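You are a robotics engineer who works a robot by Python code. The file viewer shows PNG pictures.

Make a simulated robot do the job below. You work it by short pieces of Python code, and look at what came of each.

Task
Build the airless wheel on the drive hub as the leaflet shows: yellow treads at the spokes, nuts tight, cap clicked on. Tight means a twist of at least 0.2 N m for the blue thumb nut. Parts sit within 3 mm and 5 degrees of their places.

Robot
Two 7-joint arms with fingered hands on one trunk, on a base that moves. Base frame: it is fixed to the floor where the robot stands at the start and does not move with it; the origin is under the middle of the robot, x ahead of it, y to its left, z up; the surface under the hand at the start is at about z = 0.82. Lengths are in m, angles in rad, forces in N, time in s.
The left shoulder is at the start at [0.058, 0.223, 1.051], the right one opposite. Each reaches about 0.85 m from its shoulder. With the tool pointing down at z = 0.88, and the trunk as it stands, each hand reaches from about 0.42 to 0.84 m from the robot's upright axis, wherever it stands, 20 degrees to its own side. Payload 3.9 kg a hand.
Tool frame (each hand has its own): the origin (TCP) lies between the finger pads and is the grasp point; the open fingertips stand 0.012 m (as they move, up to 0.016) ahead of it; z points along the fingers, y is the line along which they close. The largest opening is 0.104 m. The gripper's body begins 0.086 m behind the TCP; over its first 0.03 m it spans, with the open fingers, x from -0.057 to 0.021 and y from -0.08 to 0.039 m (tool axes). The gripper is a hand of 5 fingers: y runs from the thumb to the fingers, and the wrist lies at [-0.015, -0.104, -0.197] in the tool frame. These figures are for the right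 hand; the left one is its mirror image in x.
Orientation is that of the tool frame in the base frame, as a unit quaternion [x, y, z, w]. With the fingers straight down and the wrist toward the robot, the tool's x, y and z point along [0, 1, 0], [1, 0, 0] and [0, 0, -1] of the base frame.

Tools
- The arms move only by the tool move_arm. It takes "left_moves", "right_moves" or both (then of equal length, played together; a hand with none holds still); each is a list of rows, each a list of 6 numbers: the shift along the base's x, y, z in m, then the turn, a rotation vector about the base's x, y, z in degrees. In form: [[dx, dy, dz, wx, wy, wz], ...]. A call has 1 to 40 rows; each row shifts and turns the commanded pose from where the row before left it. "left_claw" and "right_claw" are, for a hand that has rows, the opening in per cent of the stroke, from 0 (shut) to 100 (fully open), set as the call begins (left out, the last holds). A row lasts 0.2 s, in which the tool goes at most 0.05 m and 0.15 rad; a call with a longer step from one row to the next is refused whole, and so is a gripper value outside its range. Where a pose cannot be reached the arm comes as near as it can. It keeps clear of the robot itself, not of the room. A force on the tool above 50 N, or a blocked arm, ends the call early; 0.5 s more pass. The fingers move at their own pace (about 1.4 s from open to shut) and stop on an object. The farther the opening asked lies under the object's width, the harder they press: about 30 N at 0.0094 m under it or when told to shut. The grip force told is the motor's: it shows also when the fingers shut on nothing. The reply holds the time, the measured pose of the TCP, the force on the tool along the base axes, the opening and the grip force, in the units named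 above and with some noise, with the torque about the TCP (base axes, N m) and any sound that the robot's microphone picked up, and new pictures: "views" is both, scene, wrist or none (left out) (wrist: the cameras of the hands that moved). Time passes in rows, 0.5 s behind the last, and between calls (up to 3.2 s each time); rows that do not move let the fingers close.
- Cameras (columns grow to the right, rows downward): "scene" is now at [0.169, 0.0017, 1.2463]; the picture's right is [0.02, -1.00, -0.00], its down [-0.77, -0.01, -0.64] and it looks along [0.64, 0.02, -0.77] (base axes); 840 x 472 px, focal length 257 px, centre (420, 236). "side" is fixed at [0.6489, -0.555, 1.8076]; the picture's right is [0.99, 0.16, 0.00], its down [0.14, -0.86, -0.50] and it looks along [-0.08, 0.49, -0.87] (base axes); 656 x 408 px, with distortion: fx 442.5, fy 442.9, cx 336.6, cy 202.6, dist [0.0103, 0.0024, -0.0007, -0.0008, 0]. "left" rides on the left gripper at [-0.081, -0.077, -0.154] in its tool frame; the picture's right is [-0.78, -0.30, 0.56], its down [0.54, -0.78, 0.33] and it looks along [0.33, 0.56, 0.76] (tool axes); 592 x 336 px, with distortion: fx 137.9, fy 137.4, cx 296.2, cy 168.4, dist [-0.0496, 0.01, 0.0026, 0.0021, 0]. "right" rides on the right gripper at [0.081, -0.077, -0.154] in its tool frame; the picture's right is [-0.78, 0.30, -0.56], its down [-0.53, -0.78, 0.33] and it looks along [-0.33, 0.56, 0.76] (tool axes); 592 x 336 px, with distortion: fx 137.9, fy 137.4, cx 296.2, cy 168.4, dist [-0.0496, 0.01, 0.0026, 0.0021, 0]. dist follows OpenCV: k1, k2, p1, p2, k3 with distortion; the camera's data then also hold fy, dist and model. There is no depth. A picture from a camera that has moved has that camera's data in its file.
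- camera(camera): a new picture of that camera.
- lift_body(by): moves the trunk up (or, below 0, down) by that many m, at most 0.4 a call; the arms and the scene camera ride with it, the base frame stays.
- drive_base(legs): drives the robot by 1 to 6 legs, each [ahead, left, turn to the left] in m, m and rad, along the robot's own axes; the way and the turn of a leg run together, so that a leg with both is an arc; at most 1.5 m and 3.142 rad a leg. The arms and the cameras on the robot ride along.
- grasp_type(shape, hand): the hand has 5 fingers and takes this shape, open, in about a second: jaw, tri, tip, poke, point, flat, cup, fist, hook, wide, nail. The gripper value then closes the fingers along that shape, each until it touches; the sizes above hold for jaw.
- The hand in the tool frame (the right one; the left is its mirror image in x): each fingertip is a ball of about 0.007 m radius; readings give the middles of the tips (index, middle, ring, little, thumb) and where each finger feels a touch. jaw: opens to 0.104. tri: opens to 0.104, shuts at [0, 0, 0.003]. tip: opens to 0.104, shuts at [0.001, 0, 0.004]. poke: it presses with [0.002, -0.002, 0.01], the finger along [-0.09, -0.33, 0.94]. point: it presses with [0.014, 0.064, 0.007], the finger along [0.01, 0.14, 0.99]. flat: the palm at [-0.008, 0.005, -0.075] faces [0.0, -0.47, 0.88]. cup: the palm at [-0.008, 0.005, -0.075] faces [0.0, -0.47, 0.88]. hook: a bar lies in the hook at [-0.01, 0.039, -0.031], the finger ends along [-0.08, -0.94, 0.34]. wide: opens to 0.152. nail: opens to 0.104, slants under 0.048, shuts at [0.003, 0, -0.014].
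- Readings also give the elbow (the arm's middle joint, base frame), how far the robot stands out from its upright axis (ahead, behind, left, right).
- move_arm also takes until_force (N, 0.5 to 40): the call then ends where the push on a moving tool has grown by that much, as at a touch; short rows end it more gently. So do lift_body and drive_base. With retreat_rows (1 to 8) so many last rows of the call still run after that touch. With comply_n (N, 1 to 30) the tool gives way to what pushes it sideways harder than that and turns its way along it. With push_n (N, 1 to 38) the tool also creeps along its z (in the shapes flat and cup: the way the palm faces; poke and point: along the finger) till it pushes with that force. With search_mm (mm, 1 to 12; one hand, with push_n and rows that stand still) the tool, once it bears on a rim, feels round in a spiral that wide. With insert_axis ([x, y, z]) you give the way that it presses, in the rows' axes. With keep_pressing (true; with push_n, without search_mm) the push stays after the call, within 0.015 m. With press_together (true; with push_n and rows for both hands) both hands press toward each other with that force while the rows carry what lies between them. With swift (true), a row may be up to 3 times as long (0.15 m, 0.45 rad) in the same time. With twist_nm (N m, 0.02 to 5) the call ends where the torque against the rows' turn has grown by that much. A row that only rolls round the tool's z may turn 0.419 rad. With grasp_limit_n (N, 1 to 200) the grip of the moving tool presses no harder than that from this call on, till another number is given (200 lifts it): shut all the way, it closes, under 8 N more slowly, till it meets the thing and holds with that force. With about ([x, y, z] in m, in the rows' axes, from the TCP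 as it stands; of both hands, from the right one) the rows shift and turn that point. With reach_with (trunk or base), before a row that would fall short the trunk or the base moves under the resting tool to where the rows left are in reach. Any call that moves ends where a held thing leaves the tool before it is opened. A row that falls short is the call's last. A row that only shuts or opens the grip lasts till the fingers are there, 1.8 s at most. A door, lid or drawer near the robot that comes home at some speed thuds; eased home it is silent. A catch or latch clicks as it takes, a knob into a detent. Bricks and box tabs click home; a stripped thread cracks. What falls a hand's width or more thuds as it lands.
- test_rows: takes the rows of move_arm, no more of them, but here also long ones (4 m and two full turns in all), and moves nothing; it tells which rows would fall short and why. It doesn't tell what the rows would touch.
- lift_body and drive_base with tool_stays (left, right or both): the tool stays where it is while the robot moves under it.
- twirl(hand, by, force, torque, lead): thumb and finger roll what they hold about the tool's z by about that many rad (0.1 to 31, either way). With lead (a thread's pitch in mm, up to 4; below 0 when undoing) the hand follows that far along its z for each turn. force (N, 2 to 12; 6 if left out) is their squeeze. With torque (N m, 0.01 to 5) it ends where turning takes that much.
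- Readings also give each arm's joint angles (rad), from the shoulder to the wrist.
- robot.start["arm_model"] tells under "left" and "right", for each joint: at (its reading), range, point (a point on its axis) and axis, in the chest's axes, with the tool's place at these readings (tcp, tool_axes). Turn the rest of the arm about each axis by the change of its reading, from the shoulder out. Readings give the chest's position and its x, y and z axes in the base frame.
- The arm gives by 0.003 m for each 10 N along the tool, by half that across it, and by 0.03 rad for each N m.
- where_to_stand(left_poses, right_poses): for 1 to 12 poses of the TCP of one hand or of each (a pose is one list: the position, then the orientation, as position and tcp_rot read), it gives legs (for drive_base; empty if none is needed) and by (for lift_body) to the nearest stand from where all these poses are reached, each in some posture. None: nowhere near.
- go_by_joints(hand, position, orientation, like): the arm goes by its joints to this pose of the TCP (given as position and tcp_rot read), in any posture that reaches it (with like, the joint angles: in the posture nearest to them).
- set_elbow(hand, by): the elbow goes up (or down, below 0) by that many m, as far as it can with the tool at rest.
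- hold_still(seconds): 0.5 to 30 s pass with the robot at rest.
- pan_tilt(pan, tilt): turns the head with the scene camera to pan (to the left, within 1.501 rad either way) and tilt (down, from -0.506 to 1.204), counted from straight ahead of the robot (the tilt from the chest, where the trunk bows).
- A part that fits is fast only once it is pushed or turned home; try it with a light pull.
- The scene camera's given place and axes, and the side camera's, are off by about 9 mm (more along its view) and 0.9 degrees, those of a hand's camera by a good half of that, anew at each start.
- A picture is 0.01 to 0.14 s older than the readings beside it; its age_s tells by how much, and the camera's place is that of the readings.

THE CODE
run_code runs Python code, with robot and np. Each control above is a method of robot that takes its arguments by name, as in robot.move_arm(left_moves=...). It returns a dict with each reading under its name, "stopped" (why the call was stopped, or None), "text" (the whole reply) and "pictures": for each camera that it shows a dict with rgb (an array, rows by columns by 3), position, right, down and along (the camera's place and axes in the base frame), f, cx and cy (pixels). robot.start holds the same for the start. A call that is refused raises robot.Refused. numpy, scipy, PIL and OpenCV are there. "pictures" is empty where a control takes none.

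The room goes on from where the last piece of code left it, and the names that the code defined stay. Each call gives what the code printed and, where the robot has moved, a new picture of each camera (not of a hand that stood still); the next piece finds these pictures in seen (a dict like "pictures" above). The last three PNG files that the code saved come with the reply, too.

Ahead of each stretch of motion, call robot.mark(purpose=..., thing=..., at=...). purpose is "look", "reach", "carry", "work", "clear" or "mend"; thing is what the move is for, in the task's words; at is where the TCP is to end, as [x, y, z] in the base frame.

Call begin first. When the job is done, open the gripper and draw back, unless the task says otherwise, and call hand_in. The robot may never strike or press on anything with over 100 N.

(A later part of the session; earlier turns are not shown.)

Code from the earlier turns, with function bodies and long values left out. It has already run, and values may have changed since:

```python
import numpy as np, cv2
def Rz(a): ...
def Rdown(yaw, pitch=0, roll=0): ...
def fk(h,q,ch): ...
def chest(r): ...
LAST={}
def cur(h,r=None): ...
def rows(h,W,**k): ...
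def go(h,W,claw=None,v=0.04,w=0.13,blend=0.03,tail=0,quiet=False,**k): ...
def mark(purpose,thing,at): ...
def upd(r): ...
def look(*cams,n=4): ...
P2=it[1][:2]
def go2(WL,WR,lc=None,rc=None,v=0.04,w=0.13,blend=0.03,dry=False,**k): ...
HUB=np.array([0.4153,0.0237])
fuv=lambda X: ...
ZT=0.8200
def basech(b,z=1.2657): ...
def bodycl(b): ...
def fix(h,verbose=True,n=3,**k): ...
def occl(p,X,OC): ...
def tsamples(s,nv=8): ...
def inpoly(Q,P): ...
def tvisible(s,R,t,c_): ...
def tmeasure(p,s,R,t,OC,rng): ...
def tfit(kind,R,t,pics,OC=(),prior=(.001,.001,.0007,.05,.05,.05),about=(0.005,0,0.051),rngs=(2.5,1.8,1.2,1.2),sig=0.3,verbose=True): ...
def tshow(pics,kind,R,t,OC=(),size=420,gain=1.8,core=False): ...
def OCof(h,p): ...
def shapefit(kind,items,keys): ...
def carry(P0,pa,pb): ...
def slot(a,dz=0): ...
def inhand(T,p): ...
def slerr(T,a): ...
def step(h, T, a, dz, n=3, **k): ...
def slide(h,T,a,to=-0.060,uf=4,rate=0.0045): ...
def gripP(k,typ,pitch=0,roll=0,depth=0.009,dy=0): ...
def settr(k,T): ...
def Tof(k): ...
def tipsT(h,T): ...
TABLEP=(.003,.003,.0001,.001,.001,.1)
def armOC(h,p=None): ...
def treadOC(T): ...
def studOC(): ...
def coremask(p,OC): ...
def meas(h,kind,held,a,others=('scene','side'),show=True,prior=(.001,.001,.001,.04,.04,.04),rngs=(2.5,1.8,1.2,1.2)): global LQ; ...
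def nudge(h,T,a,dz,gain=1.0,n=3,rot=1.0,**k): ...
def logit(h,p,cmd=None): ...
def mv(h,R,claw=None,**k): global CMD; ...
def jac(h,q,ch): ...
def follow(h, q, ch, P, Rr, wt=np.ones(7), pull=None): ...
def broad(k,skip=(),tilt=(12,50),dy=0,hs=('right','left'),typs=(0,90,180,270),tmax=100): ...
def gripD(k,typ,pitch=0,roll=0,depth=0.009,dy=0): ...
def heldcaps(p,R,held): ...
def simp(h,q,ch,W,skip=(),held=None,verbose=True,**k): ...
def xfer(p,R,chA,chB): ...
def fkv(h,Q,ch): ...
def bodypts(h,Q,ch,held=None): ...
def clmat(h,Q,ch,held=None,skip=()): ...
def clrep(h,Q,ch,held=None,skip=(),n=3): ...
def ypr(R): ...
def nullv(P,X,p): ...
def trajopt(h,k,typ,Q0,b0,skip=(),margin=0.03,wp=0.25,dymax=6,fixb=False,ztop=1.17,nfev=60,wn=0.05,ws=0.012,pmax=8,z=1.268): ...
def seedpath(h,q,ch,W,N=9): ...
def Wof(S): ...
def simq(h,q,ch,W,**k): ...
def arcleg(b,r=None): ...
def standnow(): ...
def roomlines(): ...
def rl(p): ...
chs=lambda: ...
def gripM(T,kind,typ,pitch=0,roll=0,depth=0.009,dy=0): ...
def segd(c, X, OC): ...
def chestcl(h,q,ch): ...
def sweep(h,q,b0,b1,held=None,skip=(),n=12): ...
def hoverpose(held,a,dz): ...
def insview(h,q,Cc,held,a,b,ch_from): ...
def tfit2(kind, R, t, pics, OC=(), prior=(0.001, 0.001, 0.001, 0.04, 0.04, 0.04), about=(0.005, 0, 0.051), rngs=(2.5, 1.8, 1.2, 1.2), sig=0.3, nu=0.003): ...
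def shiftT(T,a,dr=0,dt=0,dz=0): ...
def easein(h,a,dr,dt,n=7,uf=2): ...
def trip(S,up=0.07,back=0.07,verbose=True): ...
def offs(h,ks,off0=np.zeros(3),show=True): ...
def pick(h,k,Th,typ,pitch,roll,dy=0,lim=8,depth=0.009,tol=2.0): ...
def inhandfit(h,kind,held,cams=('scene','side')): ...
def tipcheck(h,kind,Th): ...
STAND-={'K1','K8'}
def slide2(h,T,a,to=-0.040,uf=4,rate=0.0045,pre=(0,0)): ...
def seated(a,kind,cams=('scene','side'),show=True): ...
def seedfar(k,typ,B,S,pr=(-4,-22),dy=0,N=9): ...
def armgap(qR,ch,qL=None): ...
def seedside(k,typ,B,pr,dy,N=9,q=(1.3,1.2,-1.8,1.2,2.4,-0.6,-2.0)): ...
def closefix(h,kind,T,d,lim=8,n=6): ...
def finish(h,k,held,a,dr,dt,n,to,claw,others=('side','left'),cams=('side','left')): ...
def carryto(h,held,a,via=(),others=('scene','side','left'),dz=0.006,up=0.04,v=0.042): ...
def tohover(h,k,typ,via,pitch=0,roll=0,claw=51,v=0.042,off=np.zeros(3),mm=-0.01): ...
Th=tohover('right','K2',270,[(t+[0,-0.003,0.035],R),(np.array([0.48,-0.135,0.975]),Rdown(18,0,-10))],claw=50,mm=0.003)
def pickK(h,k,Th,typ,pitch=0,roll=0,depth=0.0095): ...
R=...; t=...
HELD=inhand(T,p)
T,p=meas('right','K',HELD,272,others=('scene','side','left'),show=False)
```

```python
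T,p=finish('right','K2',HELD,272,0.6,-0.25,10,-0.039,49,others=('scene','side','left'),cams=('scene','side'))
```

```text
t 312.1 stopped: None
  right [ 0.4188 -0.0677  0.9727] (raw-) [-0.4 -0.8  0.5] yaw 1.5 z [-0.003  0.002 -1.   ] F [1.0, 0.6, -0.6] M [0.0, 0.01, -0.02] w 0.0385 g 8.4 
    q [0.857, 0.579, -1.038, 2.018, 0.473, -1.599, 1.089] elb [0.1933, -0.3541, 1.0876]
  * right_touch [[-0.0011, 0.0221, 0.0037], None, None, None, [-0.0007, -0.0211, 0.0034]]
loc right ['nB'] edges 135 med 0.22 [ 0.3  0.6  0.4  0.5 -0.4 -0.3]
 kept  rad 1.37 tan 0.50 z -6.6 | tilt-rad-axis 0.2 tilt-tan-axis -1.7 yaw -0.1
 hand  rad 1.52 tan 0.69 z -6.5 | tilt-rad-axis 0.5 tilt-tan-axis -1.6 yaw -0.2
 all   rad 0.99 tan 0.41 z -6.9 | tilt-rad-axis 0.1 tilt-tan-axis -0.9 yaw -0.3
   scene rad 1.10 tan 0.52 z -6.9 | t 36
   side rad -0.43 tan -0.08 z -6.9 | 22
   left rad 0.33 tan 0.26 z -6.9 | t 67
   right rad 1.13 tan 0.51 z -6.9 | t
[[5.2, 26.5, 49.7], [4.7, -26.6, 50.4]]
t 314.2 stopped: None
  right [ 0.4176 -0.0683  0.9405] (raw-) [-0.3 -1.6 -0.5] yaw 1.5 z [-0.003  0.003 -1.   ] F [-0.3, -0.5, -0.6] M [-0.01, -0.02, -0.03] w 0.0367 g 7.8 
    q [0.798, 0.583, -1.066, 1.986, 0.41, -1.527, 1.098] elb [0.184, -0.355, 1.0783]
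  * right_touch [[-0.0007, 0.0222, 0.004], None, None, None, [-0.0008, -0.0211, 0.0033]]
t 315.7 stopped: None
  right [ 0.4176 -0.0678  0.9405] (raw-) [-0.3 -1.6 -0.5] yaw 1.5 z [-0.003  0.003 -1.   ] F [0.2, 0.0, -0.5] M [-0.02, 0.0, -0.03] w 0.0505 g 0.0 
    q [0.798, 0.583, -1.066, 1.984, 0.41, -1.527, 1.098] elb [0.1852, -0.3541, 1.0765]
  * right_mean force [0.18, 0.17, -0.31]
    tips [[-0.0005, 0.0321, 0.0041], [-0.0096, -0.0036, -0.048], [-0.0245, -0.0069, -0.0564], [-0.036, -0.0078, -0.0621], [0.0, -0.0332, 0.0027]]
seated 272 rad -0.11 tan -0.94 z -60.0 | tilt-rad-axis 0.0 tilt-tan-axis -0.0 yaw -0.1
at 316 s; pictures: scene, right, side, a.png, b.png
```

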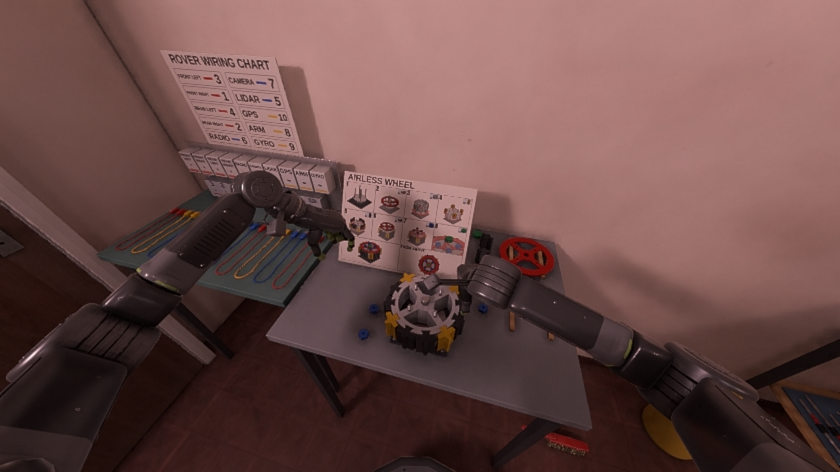

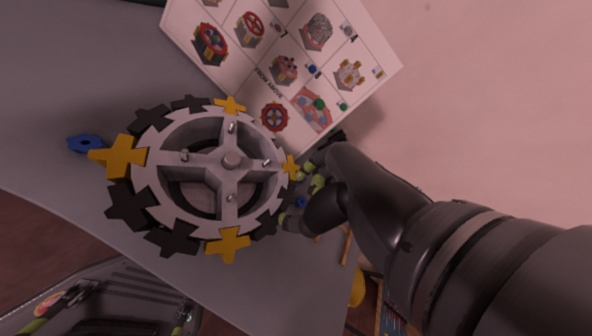

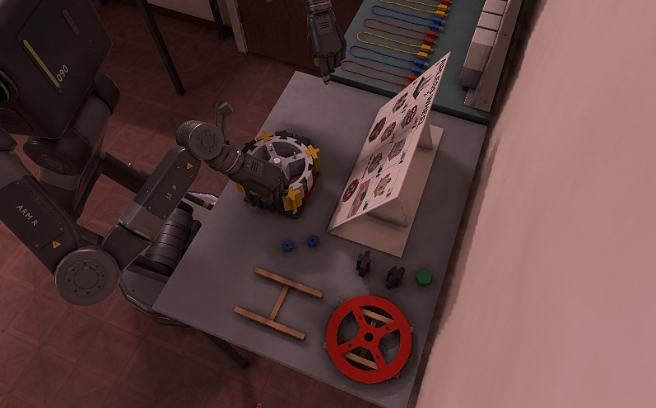

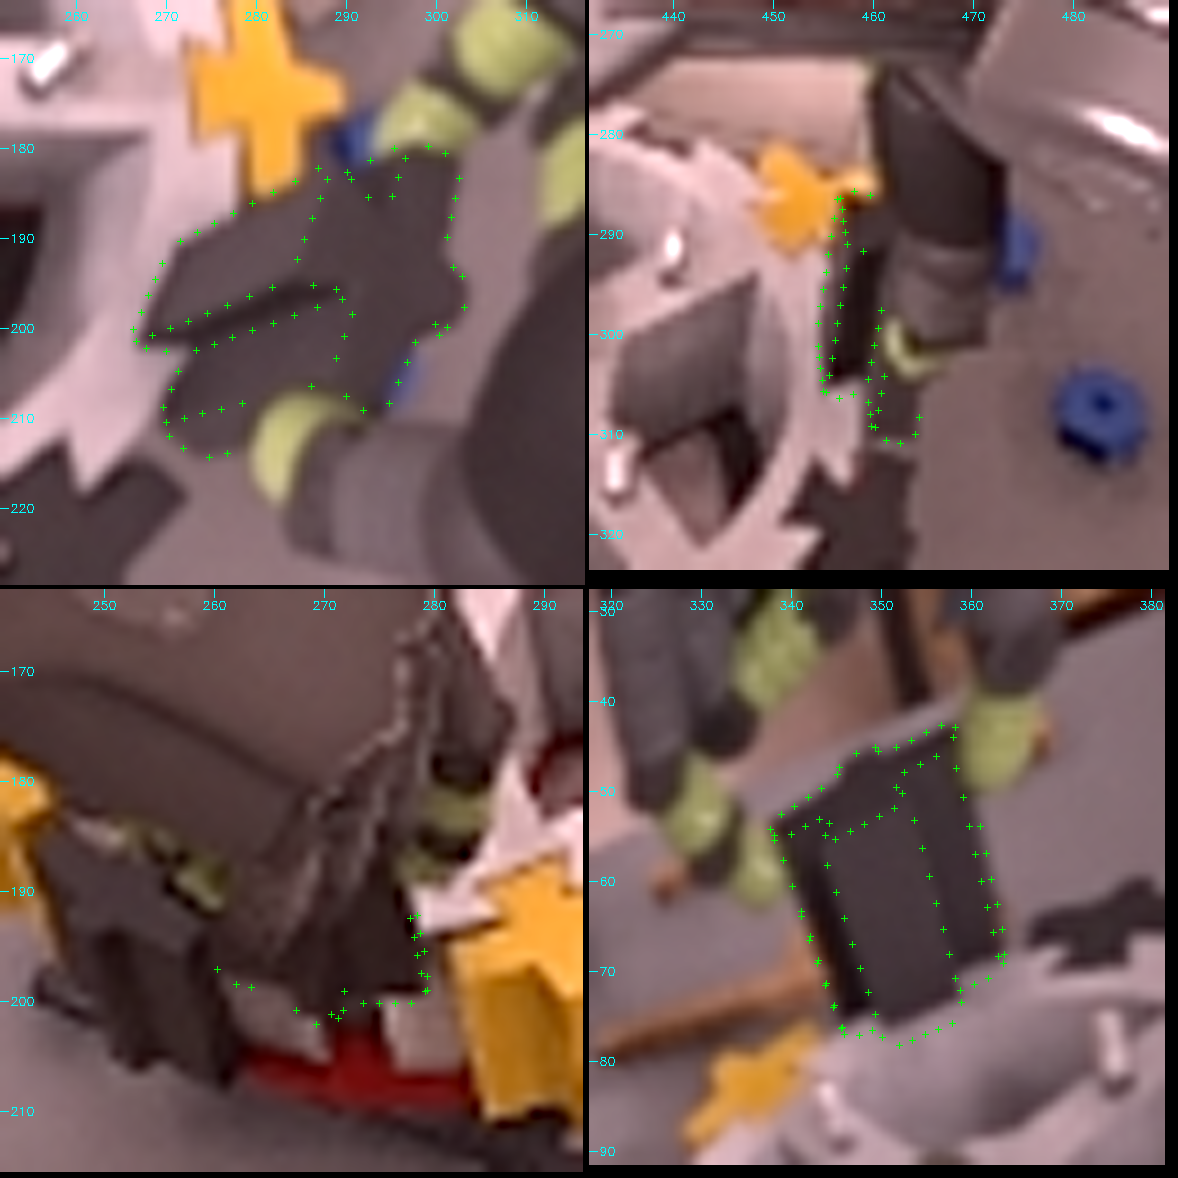

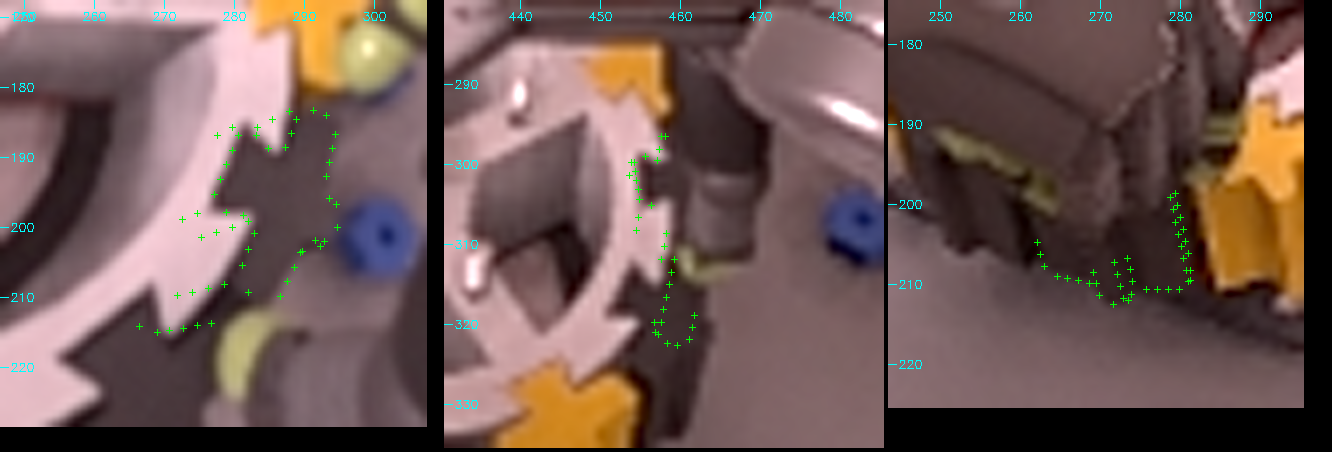

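```python
fix('right',verbose=False); t,R=cur('right'); ch0=chest(LAST)
def gp(k,a):
    G=gripD(k,270); T0=Tof(k); held=(G[1].T@T0[0],G[1].T@(T0[1]-G[0])); return G,hoverpose(held,a,0.006),hoverpose(held,a,-0.04)
G3,H3,I3=gp('K3',332); G4,H4,I4=gp('K4',2); up=lambda G,z:(G[0]+[0,0,z],G[1])
GP=(np.r_[P2[1][:2] if isinstance(P2,tuple) else P2[:2],0.835],Rdown(-12.7)); print(P2)
HP1=(np.r_[HUB,0.97],Rdown(77.3)); HP2=(np.r_[HUB,0.97],Rdown(-12.7))
for B in((0.10,0.0,12),(0.12,0.0,12),(0.12,-0.03,20),(0.13,0.02,5),(0.14,0.02,15)):
    chB=basech(B,1.268); C=xfer(t+[0.03,-0.06,0.05],Rdown(35),ch0,chB); q=simq('right',LAST['right_joint angles'],ch0,[(t,R),(t+[0.03,-0.06,0.05],Rdown(35))])[-1]; out=[]; last=C
    for W in([up(G3,.06),G3],[up(G3,.12),H3,I3],[H3,up(G4,.1),G4],[up(G4,.12),H4,I4],[H4,up(GP,.1),GP],[up(GP,.15),HP1]):
        Q=simq('right',q,chB,[last]+W); q=Q[-1]; last=W[-1]; out.append((round(np.linalg.norm(fk('right',q,chB)[0]-last[0])*1000),q[3].round(2),q[5].round(2),chestcl('right',q,chB)))
    print(B,[tuple(map(float,o)) for o in out],bodycl(B).min().round(3))
```

```text
Traceback (most recent call last):
  File "code161", line 5, in <module>
    GP=(np.r_[P2[1][:2] if isinstance(P2,tuple) else P2[:2],0.835],Rdown(-12.7)); print(P2)
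        ~~~~~^^^^^^^^^^^^^^^^^^^^^^^^^^^^^^^^^^^^^^^^^^^^^^^^^^^^^
ValueError: setting an array element with a sequence. The requested array has an inhomogeneous shape after 2 dimensions. The detected shape was (2, 3) + inhomogeneous part.
at 316 s; pictures: none, as the robot has not moved
```

```python
print(P2[1]); GP=(np.r_[P2[1][:2],0.835],Rdown(-12.7))
HP1=(np.r_[HUB,0.97],Rdown(77.3)); HP2=(np.r_[HUB,0.97],Rdown(-12.7))
for B in((0.10,0.0,12),(0.12,0.0,12),(0.12,-0.03,20),(0.13,0.02,5),(0.14,0.02,15)):
    chB=basech(B,1.268); C=xfer(t+[0.03,-0.06,0.05],Rdown(35),ch0,chB); q=simq('right',LAST['right_joint angles'],ch0,[(t,R),(t+[0.03,-0.06,0.05],Rdown(35))])[-1]; out=[]; last=C
    for W in([up(G3,.06),G3],[up(G3,.12),H3,I3],[H3,up(G4,.1),G4],[up(G4,.12),H4,I4],[H4,up(GP,.1),GP],[up(GP,.15),HP1]):
        Q=simq('right',q,chB,[last]+W); q=Q[-1]; last=W[-1]; out.append((round(np.linalg.norm(fk('right',q,chB)[0]-last[0])*1000),q[3].round(2),q[5].round(2),chestcl('right',q,chB)))
    print(B,[tuple(map(float,o)) for o in out],bodycl(B).min().round(3))
```

```text
[ 0.6863 -0.3289  0.8381]
(0.1, 0.0, 12) [(0.0, 0.95, -1.14, 0.224), (0.0, 1.9, -1.08, 0.157), (0.0, 0.77, -0.9, 0.218), (0.0, 1.59, -1.13, 0.199), (0.0, 1.24, -0.93, 0.25), (0.0, 2.07, -1.17, 0.09)] 0.049
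(0.12, 0.0, 12) [(0.0, 1.08, -1.11, 0.23), (0.0, 1.96, -1.11, 0.138), (0.0, 0.93, -0.89, 0.225), (0.0, 1.66, -1.12, 0.181), (0.0, 1.34, -0.97, 0.253), (0.0, 2.12, -1.2, 0.07)] 0.036
(0.12, -0.03, 20) [(0.0, 1.23, -1.04, 0.252), (0.0, 2.01, -1.12, 0.142), (0.0, 1.11, -0.85, 0.249), (0.0, 1.71, -1.09, 0.184), (0.0, 1.47, -1.01, 0.268), (0.0, 2.14, -1.22, 0.077)] 0.013
(0.13, 0.02, 5) [(0.0, 0.99, -1.16, 0.213), (0.0, 1.94, -1.1, 0.127), (0.0, 0.82, -0.91, 0.207), (0.0, 1.63, -1.15, 0.171), (0.0, 1.26, -0.94, 0.236), (0.0, 2.11, -1.2, 0.059)] 0.047
(0.14, 0.02, 15) [(0.0, 1.29, -1.07, 0.255), (0.0, 2.11, -1.12, 0.112), (0.0, 1.16, -0.86, 0.251), (0.0, 1.82, -1.1, 0.155), (0.0, 1.49, -0.96, 0.27), (0.0, 2.26, -1.23, 0.045)] 0.042
at 316 s; pictures: none, as the robot has not moved
```

```python
B8=(0.10,0.005,13); chB=basech(B8,1.268); fix('left',verbose=False)
PKw=(np.array([0.46,0.27,1.02]),Rdown(-60)); PL0=xfer(*PKw,chB,ch0); CRw=(np.array([0.60,-0.16,0.99]),Rdown(40)); CR0=xfer(*CRw,chB,ch0); print(PL0[0],CR0[0])
WR=[(t+[0,-0.003,0.03],R),CR0]; go2([PL0],WR,v=0.04,blend=0.012,dry=True)
QL=simq('left',LAST['left_joint angles'],ch0,[cur('left'),PL0]); QR=simq('right',LAST['right_joint angles'],ch0,[(t,R)]+WR); print(QL[-1].round(2),sweep('left',QL[-1],standnow(),B8),sweep('right',QR[-1],standnow(),B8),chestcl('left',QL[-1],ch0))
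mark('clear','black tread',CR0[0]); go2([PL0],WR,v=0.04,blend=0.012)
mark('reach','black tread',G3[0]); r=upd(robot.drive_base(legs=[arcleg(B8)])); print(r['stopped'],r['t'],standnow()); fix('right')
```

```text
[0.3147 0.3216 1.0177] [ 0.4601 -0.1066  0.9876]
every row is in reach
left fingertips at the last pose, as now bent (base frame): [[0.33, 0.292, 1.013], [0.319, 0.329, 1.064], [0.33, 0.339, 1.073], [0.34, 0.346, 1.079], [0.296, 0.35, 1.014]]
right fingertips at the last pose, as now bent (base frame): [[0.484, -0.087, 0.984], [0.462, -0.117, 1.036], [0.47, -0.131, 1.044], [0.476, -0.14, 1.05], [0.434, -0.129, 0.985]]
[ 0.45  1.32 -0.49  2.07  1.66 -1.08 -0.51] [0.138 0.053] [0.013 0.053] 0.205
t 318.0 stopped: None
  left [0.3141 0.3209 1.0145] (raw-) [0.9 0.5 0.1] yaw -59.3 z [ 0.002 -0.003 -1.   ] F [0.6, -0.4, 0.5] M [-0.01, 0.02, -0.01] w 0.0517 g 0.0 
    q [0.422, 1.326, -0.476, 2.073, 1.662, -1.063, -0.525] elb [0.0109, 0.5709, 1.1978]
  right [ 0.4596 -0.1061  0.9878] (raw-) [-0.7 -1.3  1.4] yaw 40.3 z [ 0.003  0.005 -1.   ] F [0.0, -0.4, 0.0] M [-0.02, -0.01, 0.01] w 0.0505 g 0.1 
    q [0.951, 0.77, -0.995, 1.798, 1.052, -1.124, 0.192] elb [0.1835, -0.4045, 1.1347]
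    err left [-0.6518 -0.7285 -3.2278] [-0.14 -0.25 -0.01]
    err right [-0.5509  0.4737  0.1454] [ 0.33 -0.33 -0.4 ]
None 319.9 [ 0.1002  0.0056 13.173 ]
loc right ['nC', 'nD', 'p2C', 'p2FR', 'p2NL', 'p2NR'] edges 155 med 0.30 [ 1.   1.9 -1.2  0.8 -0.4  1. ]
at 320 s; pictures: scene, right, left, side
```

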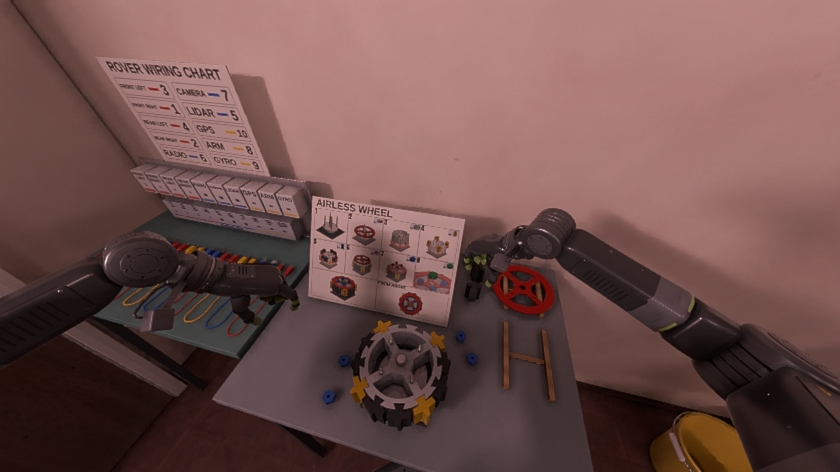

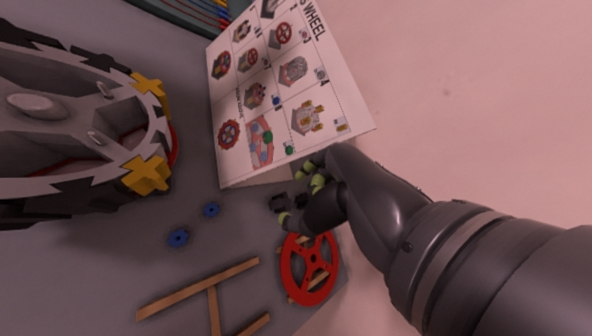

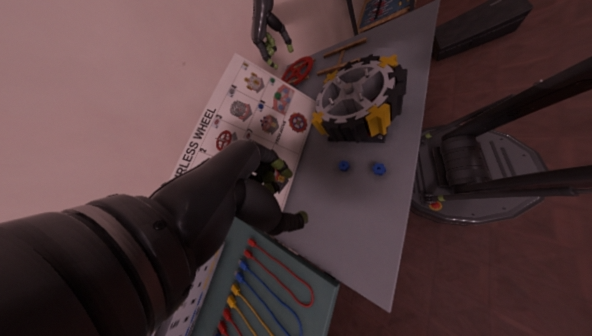

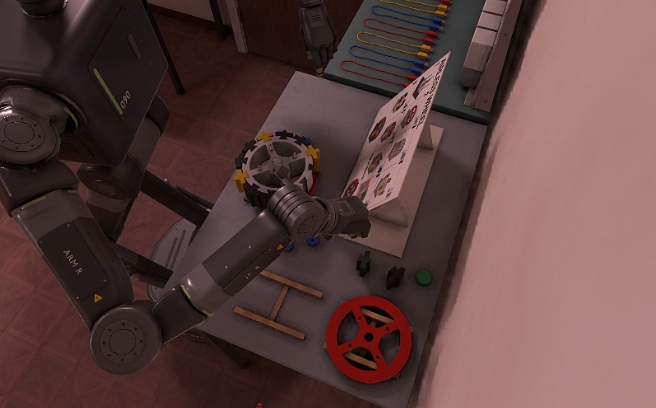

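```python
clrep('right',[LAST['right_joint angles']],chest(LAST)); print(LAST['right_contact_force'])
via=[(G3[0]+fuv([-0.01,-0.045,0.075]),Rdown(66)),(G3[0]+fuv([0,-0.02,0.035]),G3[1])]; W=via+[up(G3,0.022),G3]
Q=simq('right',LAST['right_joint angles'],chest(LAST),[cur('right')]+W,v=0.015,w=0.1,blend=0.01); clrep('right',Q,chest(LAST),None,('K3',))
```

```text
[ 0.622 -0.021  0.988] ypr [40.  0.  0.] [ 0.95  0.77 -1.    1.8   1.05 -1.13  0.19] [(9, 'leaf', 'index'), (11, 'leaf', 'index2'), (33, 'leaf', 'curl')]
[0.5, -1.0, -0.3]
[ 0.625 -0.02   0.987] ypr [40.  0.  0.] [ 0.95  0.76 -1.    1.78  1.05 -1.12  0.18] [(6, 'leaf', 'index'), (8, 'leaf', 'index2'), (30, 'leaf', 'curl')]
[ 0.628 -0.024  0.984] ypr [42.  0.  0.] [ 0.95  0.77 -1.    1.76  1.09 -1.11  0.11] [(6, 'leaf', 'index'), (8, 'leaf', 'index2'), (32, 'leaf', 'curl')]
[ 0.635 -0.031  0.978] ypr [46.  0. -0.] [ 0.96  0.77 -1.    1.7   1.18 -1.08 -0.03] [(8, 'leaf', 'index'), (10, 'leaf', 'index2'), (36, 'leaf', 'curl')]
[ 0.643 -0.04   0.97 ] ypr [51.  0. -0.] [ 0.96  0.77 -1.    1.62  1.28 -1.06 -0.21] [(16, 'leaf', 'index'), (18, 'leaf', 'index2'), (43, 'leaf', 'curl')]
[ 0.652 -0.049  0.963] ypr [57.  0. -0.] [ 0.97  0.77 -0.99  1.54  1.38 -1.07 -0.4 ] [(24, 'leaf', 'index'), (26, 'leaf', 'index2'), (48, 'leaf', 'palm1')]
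[ 0.66  -0.059  0.955] ypr [62.  0. -0.] [ 0.97  0.75 -0.99  1.45  1.47 -1.1  -0.59] [(33, 'leaf', 'index'), (35, 'leaf', 'index2'), (56, 'leaf', 'palm1')]
[ 0.668 -0.062  0.945] ypr [67.  0. -0.] [ 0.98  0.72 -0.99  1.35  1.54 -1.13 -0.76] [(38, 'leaf', 'index'), (40, 'leaf', 'index2'), (59, 'leaf', 'palm1')]
[ 0.671 -0.055  0.932] ypr [71.  0. -0.] [ 0.98  0.67 -0.99  1.27  1.57 -1.15 -0.87] [(34, 'leaf', 'index'), (36, 'leaf', 'index2'), (51, 'leaf', 'palm1')]
[ 0.674 -0.048  0.92 ] ypr [75.  0. -0.] [ 0.99  0.62 -1.    1.19  1.59 -1.17 -0.97] [(32, 'leaf', 'index'), (34, 'leaf', 'index2'), (45, 'leaf', 'palm1')]
[ 0.676 -0.039  0.909] ypr [78.  0. -0.] [ 1.    0.57 -1.01  1.11  1.6  -1.19 -1.05] [(31, 'leaf', 'index'), (33, 'leaf', 'index2'), (38, 'leaf', 'palm1')]
[ 0.677 -0.027  0.9  ] ypr [78.  0. -0.] [ 1.    0.54 -1.02  1.08  1.59 -1.17 -1.06] [(26, 'leaf', 'index'), (29, 'leaf', 'palm1'), (33, 'leaf', 'index2')]
[ 0.677 -0.021  0.888] ypr [78.  0. -0.] [ 0.99  0.51 -1.02  1.05  1.59 -1.16 -1.08] [(27, 'leaf', 'index'), (28, 'leaf', 'palm1'), (36, 'treads', 'curl')]
[ 0.677 -0.021  0.879] ypr [78.  0. -0.] [ 0.98  0.5  -1.02  1.03  1.59 -1.14 -1.1 ] [(28, 'treads', 'curl'), (30, 'leaf', 'index'), (31, 'leaf', 'palm1')]
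[ 0.677 -0.021  0.874] ypr [78.  0. -0.] [ 0.97  0.5  -1.02  1.01  1.59 -1.14 -1.11] [(24, 'treads', 'curl'), (32, 'leaf', 'index'), (32, 'leaf', 'palm1')]
at 320 s; pictures: none, as the robot has not moved
```

```python
t,R=cur('right'); W=[(t+fuv([-0.004,-0.04,-0.012]),Rdown(46))]+via+[up(G3,0.022)]
Q=simq('right',LAST['right_joint angles'],chest(LAST),[cur('right')]+W,v=0.025,w=0.13,blend=0.008); M_=clmat('right',Q,chest(LAST),None,('K3',))[0].min((1,2)); print(M_.round(3))
if M_[2:].min()>0.012:
    mark('reach','black tread',G3[0]); go('right',W,claw=51,v=0.025,w=0.13,blend=0.008)
    (Th,),p=offs('right',['K3'],np.array([-0.002,-0.002,0])); print(tipsT('right',Th))
```

```text
[0.006 0.012 0.026 0.038 0.037 0.038 0.038 0.033 0.031 0.026 0.025]
t 322.3 stopped: None
  right [ 0.6524 -0.1674  0.8973] (raw-) [ 0.9 -0.6  0.3] yaw 78.1 z [-0.     0.001 -1.   ] F [0.6, -0.1, 0.2] M [0.01, 0.02, -0.01] w 0.0524 g 0.0 
    q [0.981, 0.527, -0.995, 1.091, 1.567, -1.178, -1.051] elb [0.3664, -0.3862, 1.1143]
    err mm [-3.3829  0.5011  0.7567] deg [0.05 0.02 0.  ] rows 10
tfit ['right62'] med 0.15 [ 0.6489 -0.1684  0.82  ] yaw -11.39 tilt [-0. -0.] d [ 0.2  1.2 -0. ] [ 0.  -0.   0.5]
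K3 off [-1.8 -0.9 -0. ]
[[4.0, 34.7, 72.5], [3.4, -32.8, 74.1]]
at 322 s; pictures: scene, right, side, a.png
```

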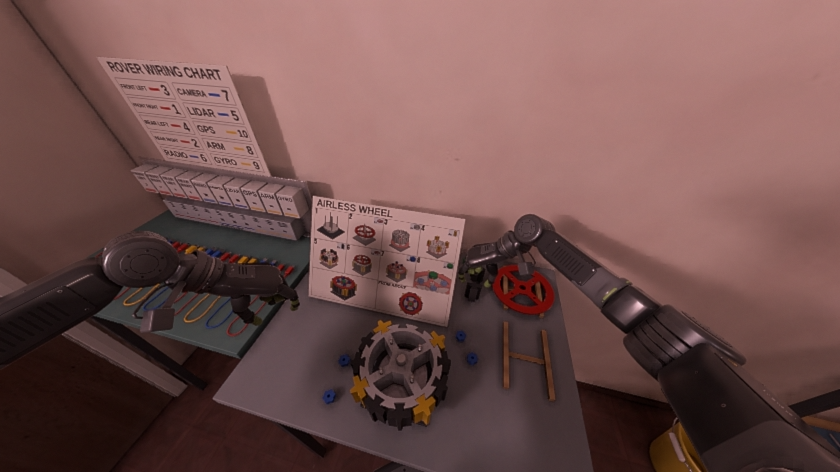

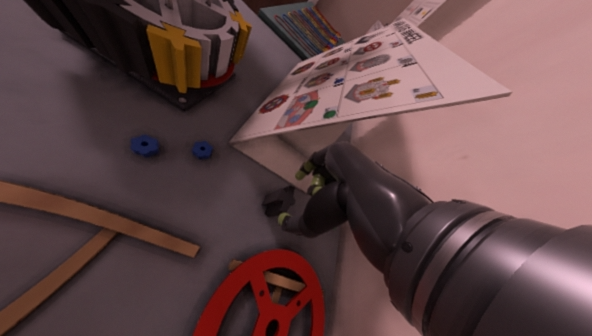

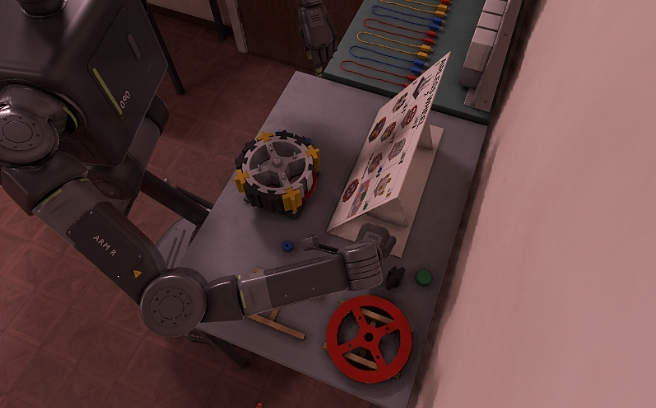

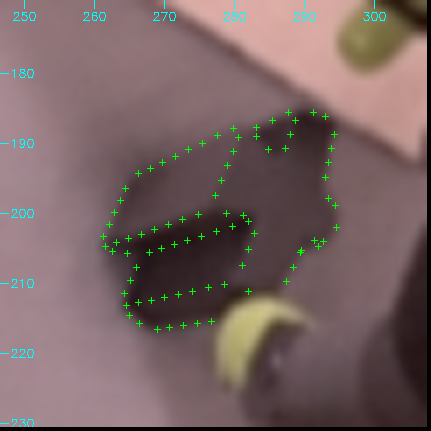

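```python
HELD=pickK('right','K3',Th,270)
if 0.03<LAST['right_gripper_width']<0.043:
    fix('right',verbose=False); t,R=cur('right')
    via=[(t+fuv([0,-0.003,0.018]),R),(t+fuv([-0.035,-0.035,0.06]),R),(fuv([0.53,-0.035,1.005]),Rdown(84))]
    T,p=carryto('right',HELD,2,via=via,up=0.022,v=0.04)
```

```text
t 323.5 stopped: None
  right [ 0.6541 -0.1687  0.8737] (raw-) [ 0.5 -0.4  0.7] yaw 78.6 z [-0.003  0.002 -1.   ] F [-0.4, -0.5, -0.2] M [0.01, 0.01, -0.01] w 0.0524 g 0.2 
    q [0.958, 0.497, -0.991, 1.021, 1.569, -1.161, -1.117] elb [0.364, -0.378, 1.11]
    err mm [ 0.7948 -0.0215 -0.3206] deg [0.1  0.19 0.01] rows 5
tfit ['right69'] med 0.21 [ 0.6496 -0.1685  0.82  ] yaw -11.05 tilt [-0.01 -0.  ] d [ 1.3 -0.2 -0. ] [ 0.  -0.   0.3]
[[5.2, 33.8, 48.9], [4.8, -33.7, 50.6]] err [-0.   0.  -0.8]
t 324.6 stopped: None
  right [ 0.6541 -0.1686  0.8738] (raw-) [ 0.5 -0.4  0.7] yaw 78.6 z [-0.002  0.001 -1.   ] F [-0.8, 0.1, -0.6] M [0.02, -0.01, 0.02] w 0.039 g 8.5 
    q [0.958, 0.497, -0.991, 1.023, 1.567, -1.161, -1.117] elb [0.3653, -0.3769, 1.109]
  * right_mean force [-0.01, 0.06, 0.02]
  * right_touch [[-0.0016, 0.021, 0.0038], None, None, None, [-0.0006, -0.0222, 0.0031]]
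    tips [[0.0001, 0.026, 0.0041], [-0.0091, -0.0045, -0.0485], [-0.0256, -0.0075, -0.057], [-0.0362, -0.0078, -0.0632], [0.0003, -0.0262, 0.003]]
tfit ['right68'] med 0.19 [ 0.65   -0.1683  0.82  ] yaw -10.55 tilt [-0.35 -0.32] d [ 0.1 -0.1  0. ] [ 0.3 -0.3  0.5]
[[4.6, 26.8, 49.5], [3.7, -25.4, 50.9]]
tfit ['right68'] med 0.21 [ 0.6497 -0.1685  0.82  ] yaw -10.63 tilt [-0. -0.] d [-0.2 -0.2 -0. ] [ 0.  -0.  -0.1]
[[4.5, 26.7, 49.7], [3.7, -25.5, 50.8]]
clear 0.011 [ 1.03  0.38 -1.13  1.69  1.37 -1.24 -0.46] every row is in reach
right fingertips at the last pose, as now bent (base frame): [[0.504, 0.052, 0.982], [0.514, 0.023, 1.035], [0.53, 0.02, 1.043], [0.541, 0.019, 1.049], [0.505, -0.001, 0.983]]
t 328.3 stopped: None
  right [0.5031 0.0263 0.9852] (raw-) [ 0.8 -0.6  1. ] yaw 91.6 z [-0.    -0.001 -1.   ] F [0.3, 0.1, -0.5] M [0.03, -0.01, 0.02] w 0.0375 g 7.9 
    q [1.035, 0.391, -1.138, 1.712, 1.37, -1.234, -0.449] elb [0.3901, -0.3441, 1.1196]
  * right_touch [[-0.0013, 0.0206, 0.0043], None, None, None, [-0.0004, -0.0219, 0.0029]]
    err mm [-2.101  -1.8243 -0.9734] deg [-0.11 -0.14 -0.02] rows 13
loc right ['nC', 'nD'] edges 113 med 0.20 [2.9 1.  1.2 1.2 1.2 1.1]
 kept  rad -0.27 tan -1.16 z 4.7 | tilt-rad-axis 0.1 tilt-tan-axis -0.1 yaw 0.0
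 hand  rad 0.86 tan -0.97 z 4.4 | tilt-rad-axis 0.4 tilt-tan-axis -1.0 yaw -0.2
 all   rad 0.85 tan -1.21 z 4.9 | tilt-rad-axis 0.2 tilt-tan-axis -1.2 yaw -0.5
   scene rad 1.11 tan -1.09 z 4.9 | t 76
   side rad 0.13 tan -1.13 z 4.9 | t 22
   left rad 1.43 tan -2.49 z 4.9 | t 52
   right rad 0.80 tan -1.29 z 4.9 | t
[[3.5, 25.7, 49.0], [3.8, -25.3, 50.4]]
at 328 s; pictures: scene, right, side, a.png
```

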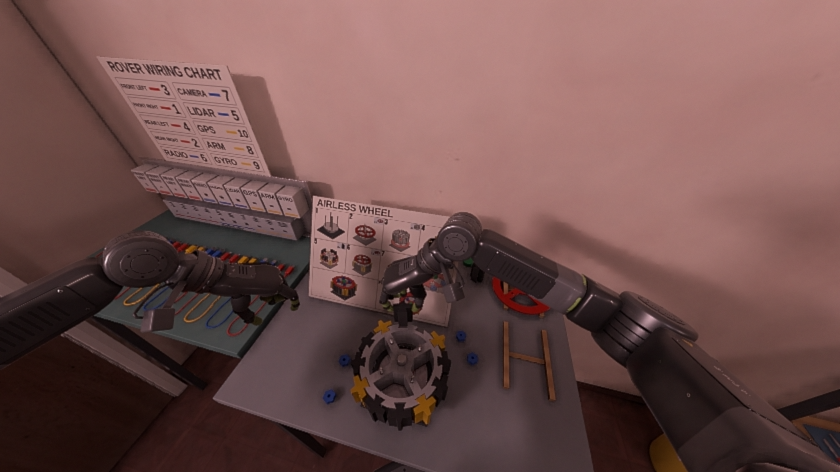

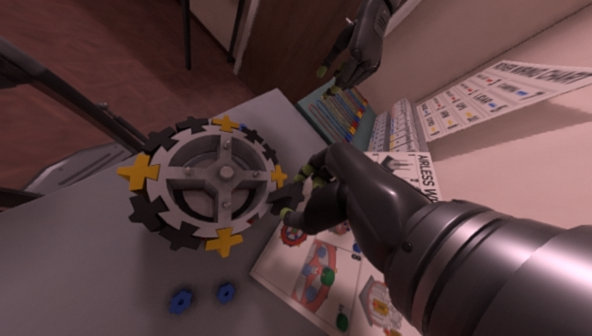

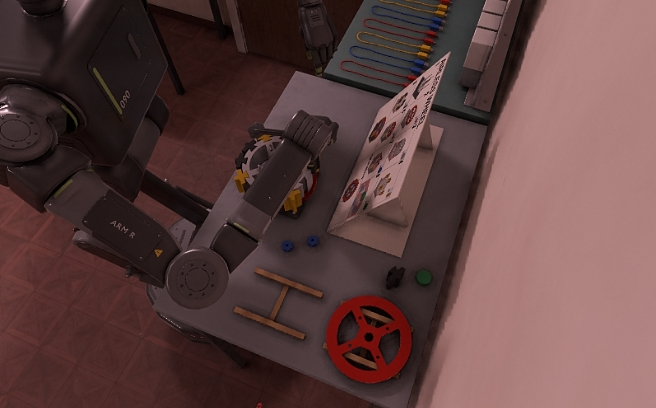

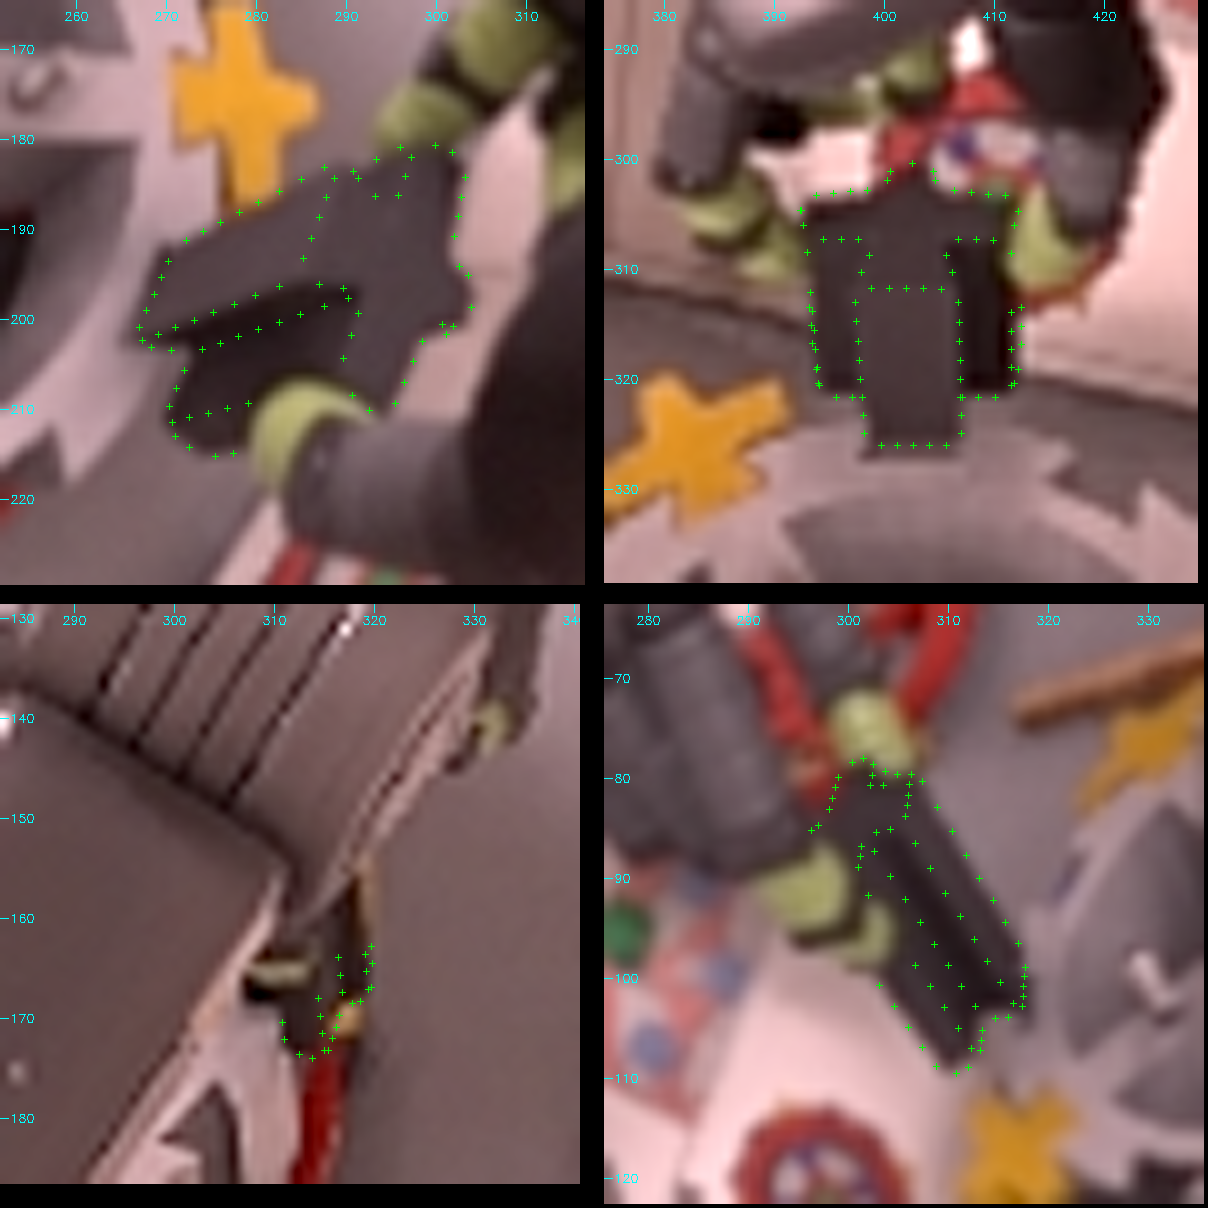

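```python
HELD=inhand(T,p); nudge('right',shiftT(T,2,-0.4,0.0),2,0.002,gain=0.7,rot=0)
T,p=meas('right','K',HELD,2,others=('scene','side','left'),show=False)
```

```text
t 329.2 stopped: None
  right [0.5041 0.0274 0.9818] (raw-) [ 0.7 -0.4  1. ] yaw 91.5 z [-0.001 -0.001 -1.   ] F [0.0, 0.8, 0.0] M [0.0, 0.03, -0.01] w 0.0375 g 8.4 
    q [1.031, 0.386, -1.141, 1.703, 1.367, -1.23, -0.452] elb [0.3876, -0.3412, 1.1145]
  * right_touch [[-0.0013, 0.0207, 0.0039], None, None, None, [-0.0012, -0.0215, 0.0036]]
loc right ['nC', 'nD'] edges 112 med 0.19 [2.8 0.8 0.6 1.6 0.6 0.9]
 kept  rad 1.69 tan 0.21 z 2.1 | tilt-rad-axis 0.1 tilt-tan-axis -1.2 yaw -0.6
 hand  rad 1.58 tan 0.43 z 2.0 | tilt-rad-axis 0.5 tilt-tan-axis -1.0 yaw -0.5
 all   rad 1.31 tan 0.29 z 1.9 | tilt-rad-axis 0.2 tilt-tan-axis -0.7 yaw -0.2
   scene rad 1.20 tan 0.28 z 1.9 | ti 80
   side rad 0.61 tan 0.57 z 1.9 | ti 21
   left rad 1.39 tan 0.30 z 1.9 | ti 54
   right rad 1.36 tan 0.27 z 1.9 | ti
at 329 s; pictures: scene, side
```

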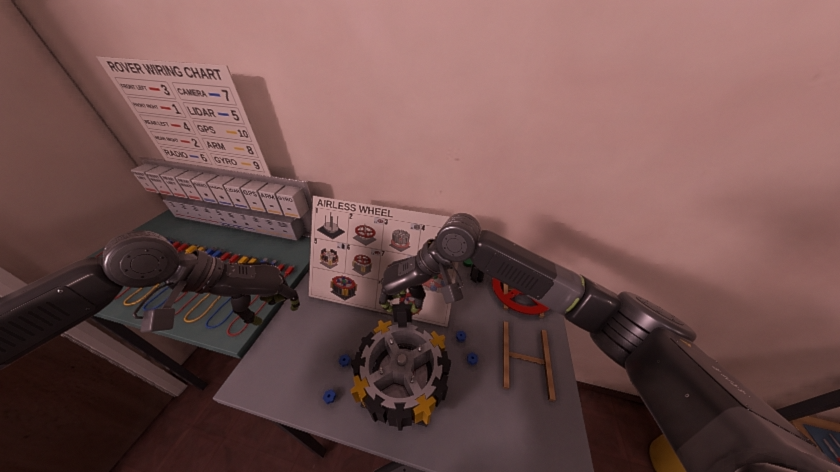

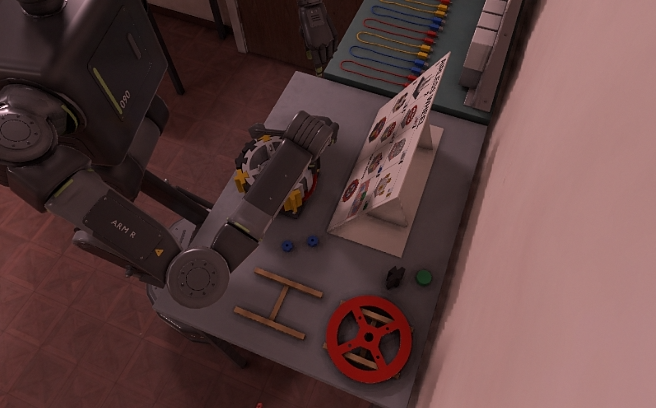

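```python
T,p=finish('right','K3',HELD,2,-0.85,-0.2,9,-0.039,49,others=('scene','left'),cams=('scene','left'))
```

```text
t 331.5 stopped: None
  right [0.5037 0.0269 0.9735] (raw-) [ 1.2 -0.4  0.9] yaw 91.5 z [ 0.    -0.002 -1.   ] F [0.5, -0.5, -0.2] M [-0.01, 0.04, 0.01] w 0.0375 g 8.7 
    q [1.018, 0.387, -1.148, 1.698, 1.356, -1.218, -0.461] elb [0.3847, -0.345, 1.115]
  * right_touch [[-0.0008, 0.0202, 0.0044], None, None, None, [-0.0014, -0.0218, 0.0033]]
loc right ['nC', 'nD'] edges 108 med 0.20 [4.2 1.  1.6 1.7 0.1 1. ]
 kept  rad 1.09 tan 0.50 z -6.0 | tilt-rad-axis 0.2 tilt-tan-axis -1.2 yaw -0.6
 hand  rad 1.31 tan 0.88 z -6.1 | tilt-rad-axis 0.7 tilt-tan-axis -1.3 yaw -0.9
 all   rad 1.36 tan 0.49 z -6.1 | tilt-rad-axis 0.3 tilt-tan-axis -1.5 yaw -0.5
   scene rad 1.36 tan 0.51 z -6.1 | t 76
   left rad 1.59 tan -0.05 z -6.1 |  53
   right rad 1.36 tan 0.51 z -6.1 | t
[[3.5, 25.8, 49.0], [3.7, -25.2, 50.5]]
t 333.9 stopped: None
  right [0.5024 0.0262 0.9411] (raw-) [ 0.9 -0.7  1.1] yaw 91.5 z [ 0.001 -0.002 -1.   ] F [-0.2, -0.9, -0.6] M [-0.02, 0.03, -0.01] w 0.0347 g 7.7 
    q [0.965, 0.386, -1.171, 1.667, 1.323, -1.169, -0.506] elb [0.3767, -0.3435, 1.0974]
  * right_touch [[-0.001, 0.0207, 0.0044], None, None, None, [-0.0014, -0.022, 0.0031]]
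t 335.3 stopped: None
  right [0.5022 0.0264 0.941 ] (raw-) [ 0.9 -0.7  1.1] yaw 91.5 z [ 0.001 -0.002 -1.   ] F [-0.4, -0.4, 0.7] M [-0.03, -0.01, -0.02] w 0.0501 g 0.1 
    q [0.963, 0.386, -1.171, 1.667, 1.323, -1.169, -0.504] elb [0.3767, -0.3435, 1.0974]
  * right_mean force [0.07, 0.03, -0.09]
    tips [[-0.0002, 0.0319, 0.0037], [-0.0093, -0.0034, -0.0477], [-0.0255, -0.0071, -0.0568], [-0.0358, -0.0082, -0.0627], [0.0001, -0.0338, 0.003]]
seated 2 rad -0.07 tan -0.60 z -61.3 | tilt-rad-axis -0.0 tilt-tan-axis 0.0 yaw 0.0
at 335 s; pictures: scene, right, side, a.png, b.png
```

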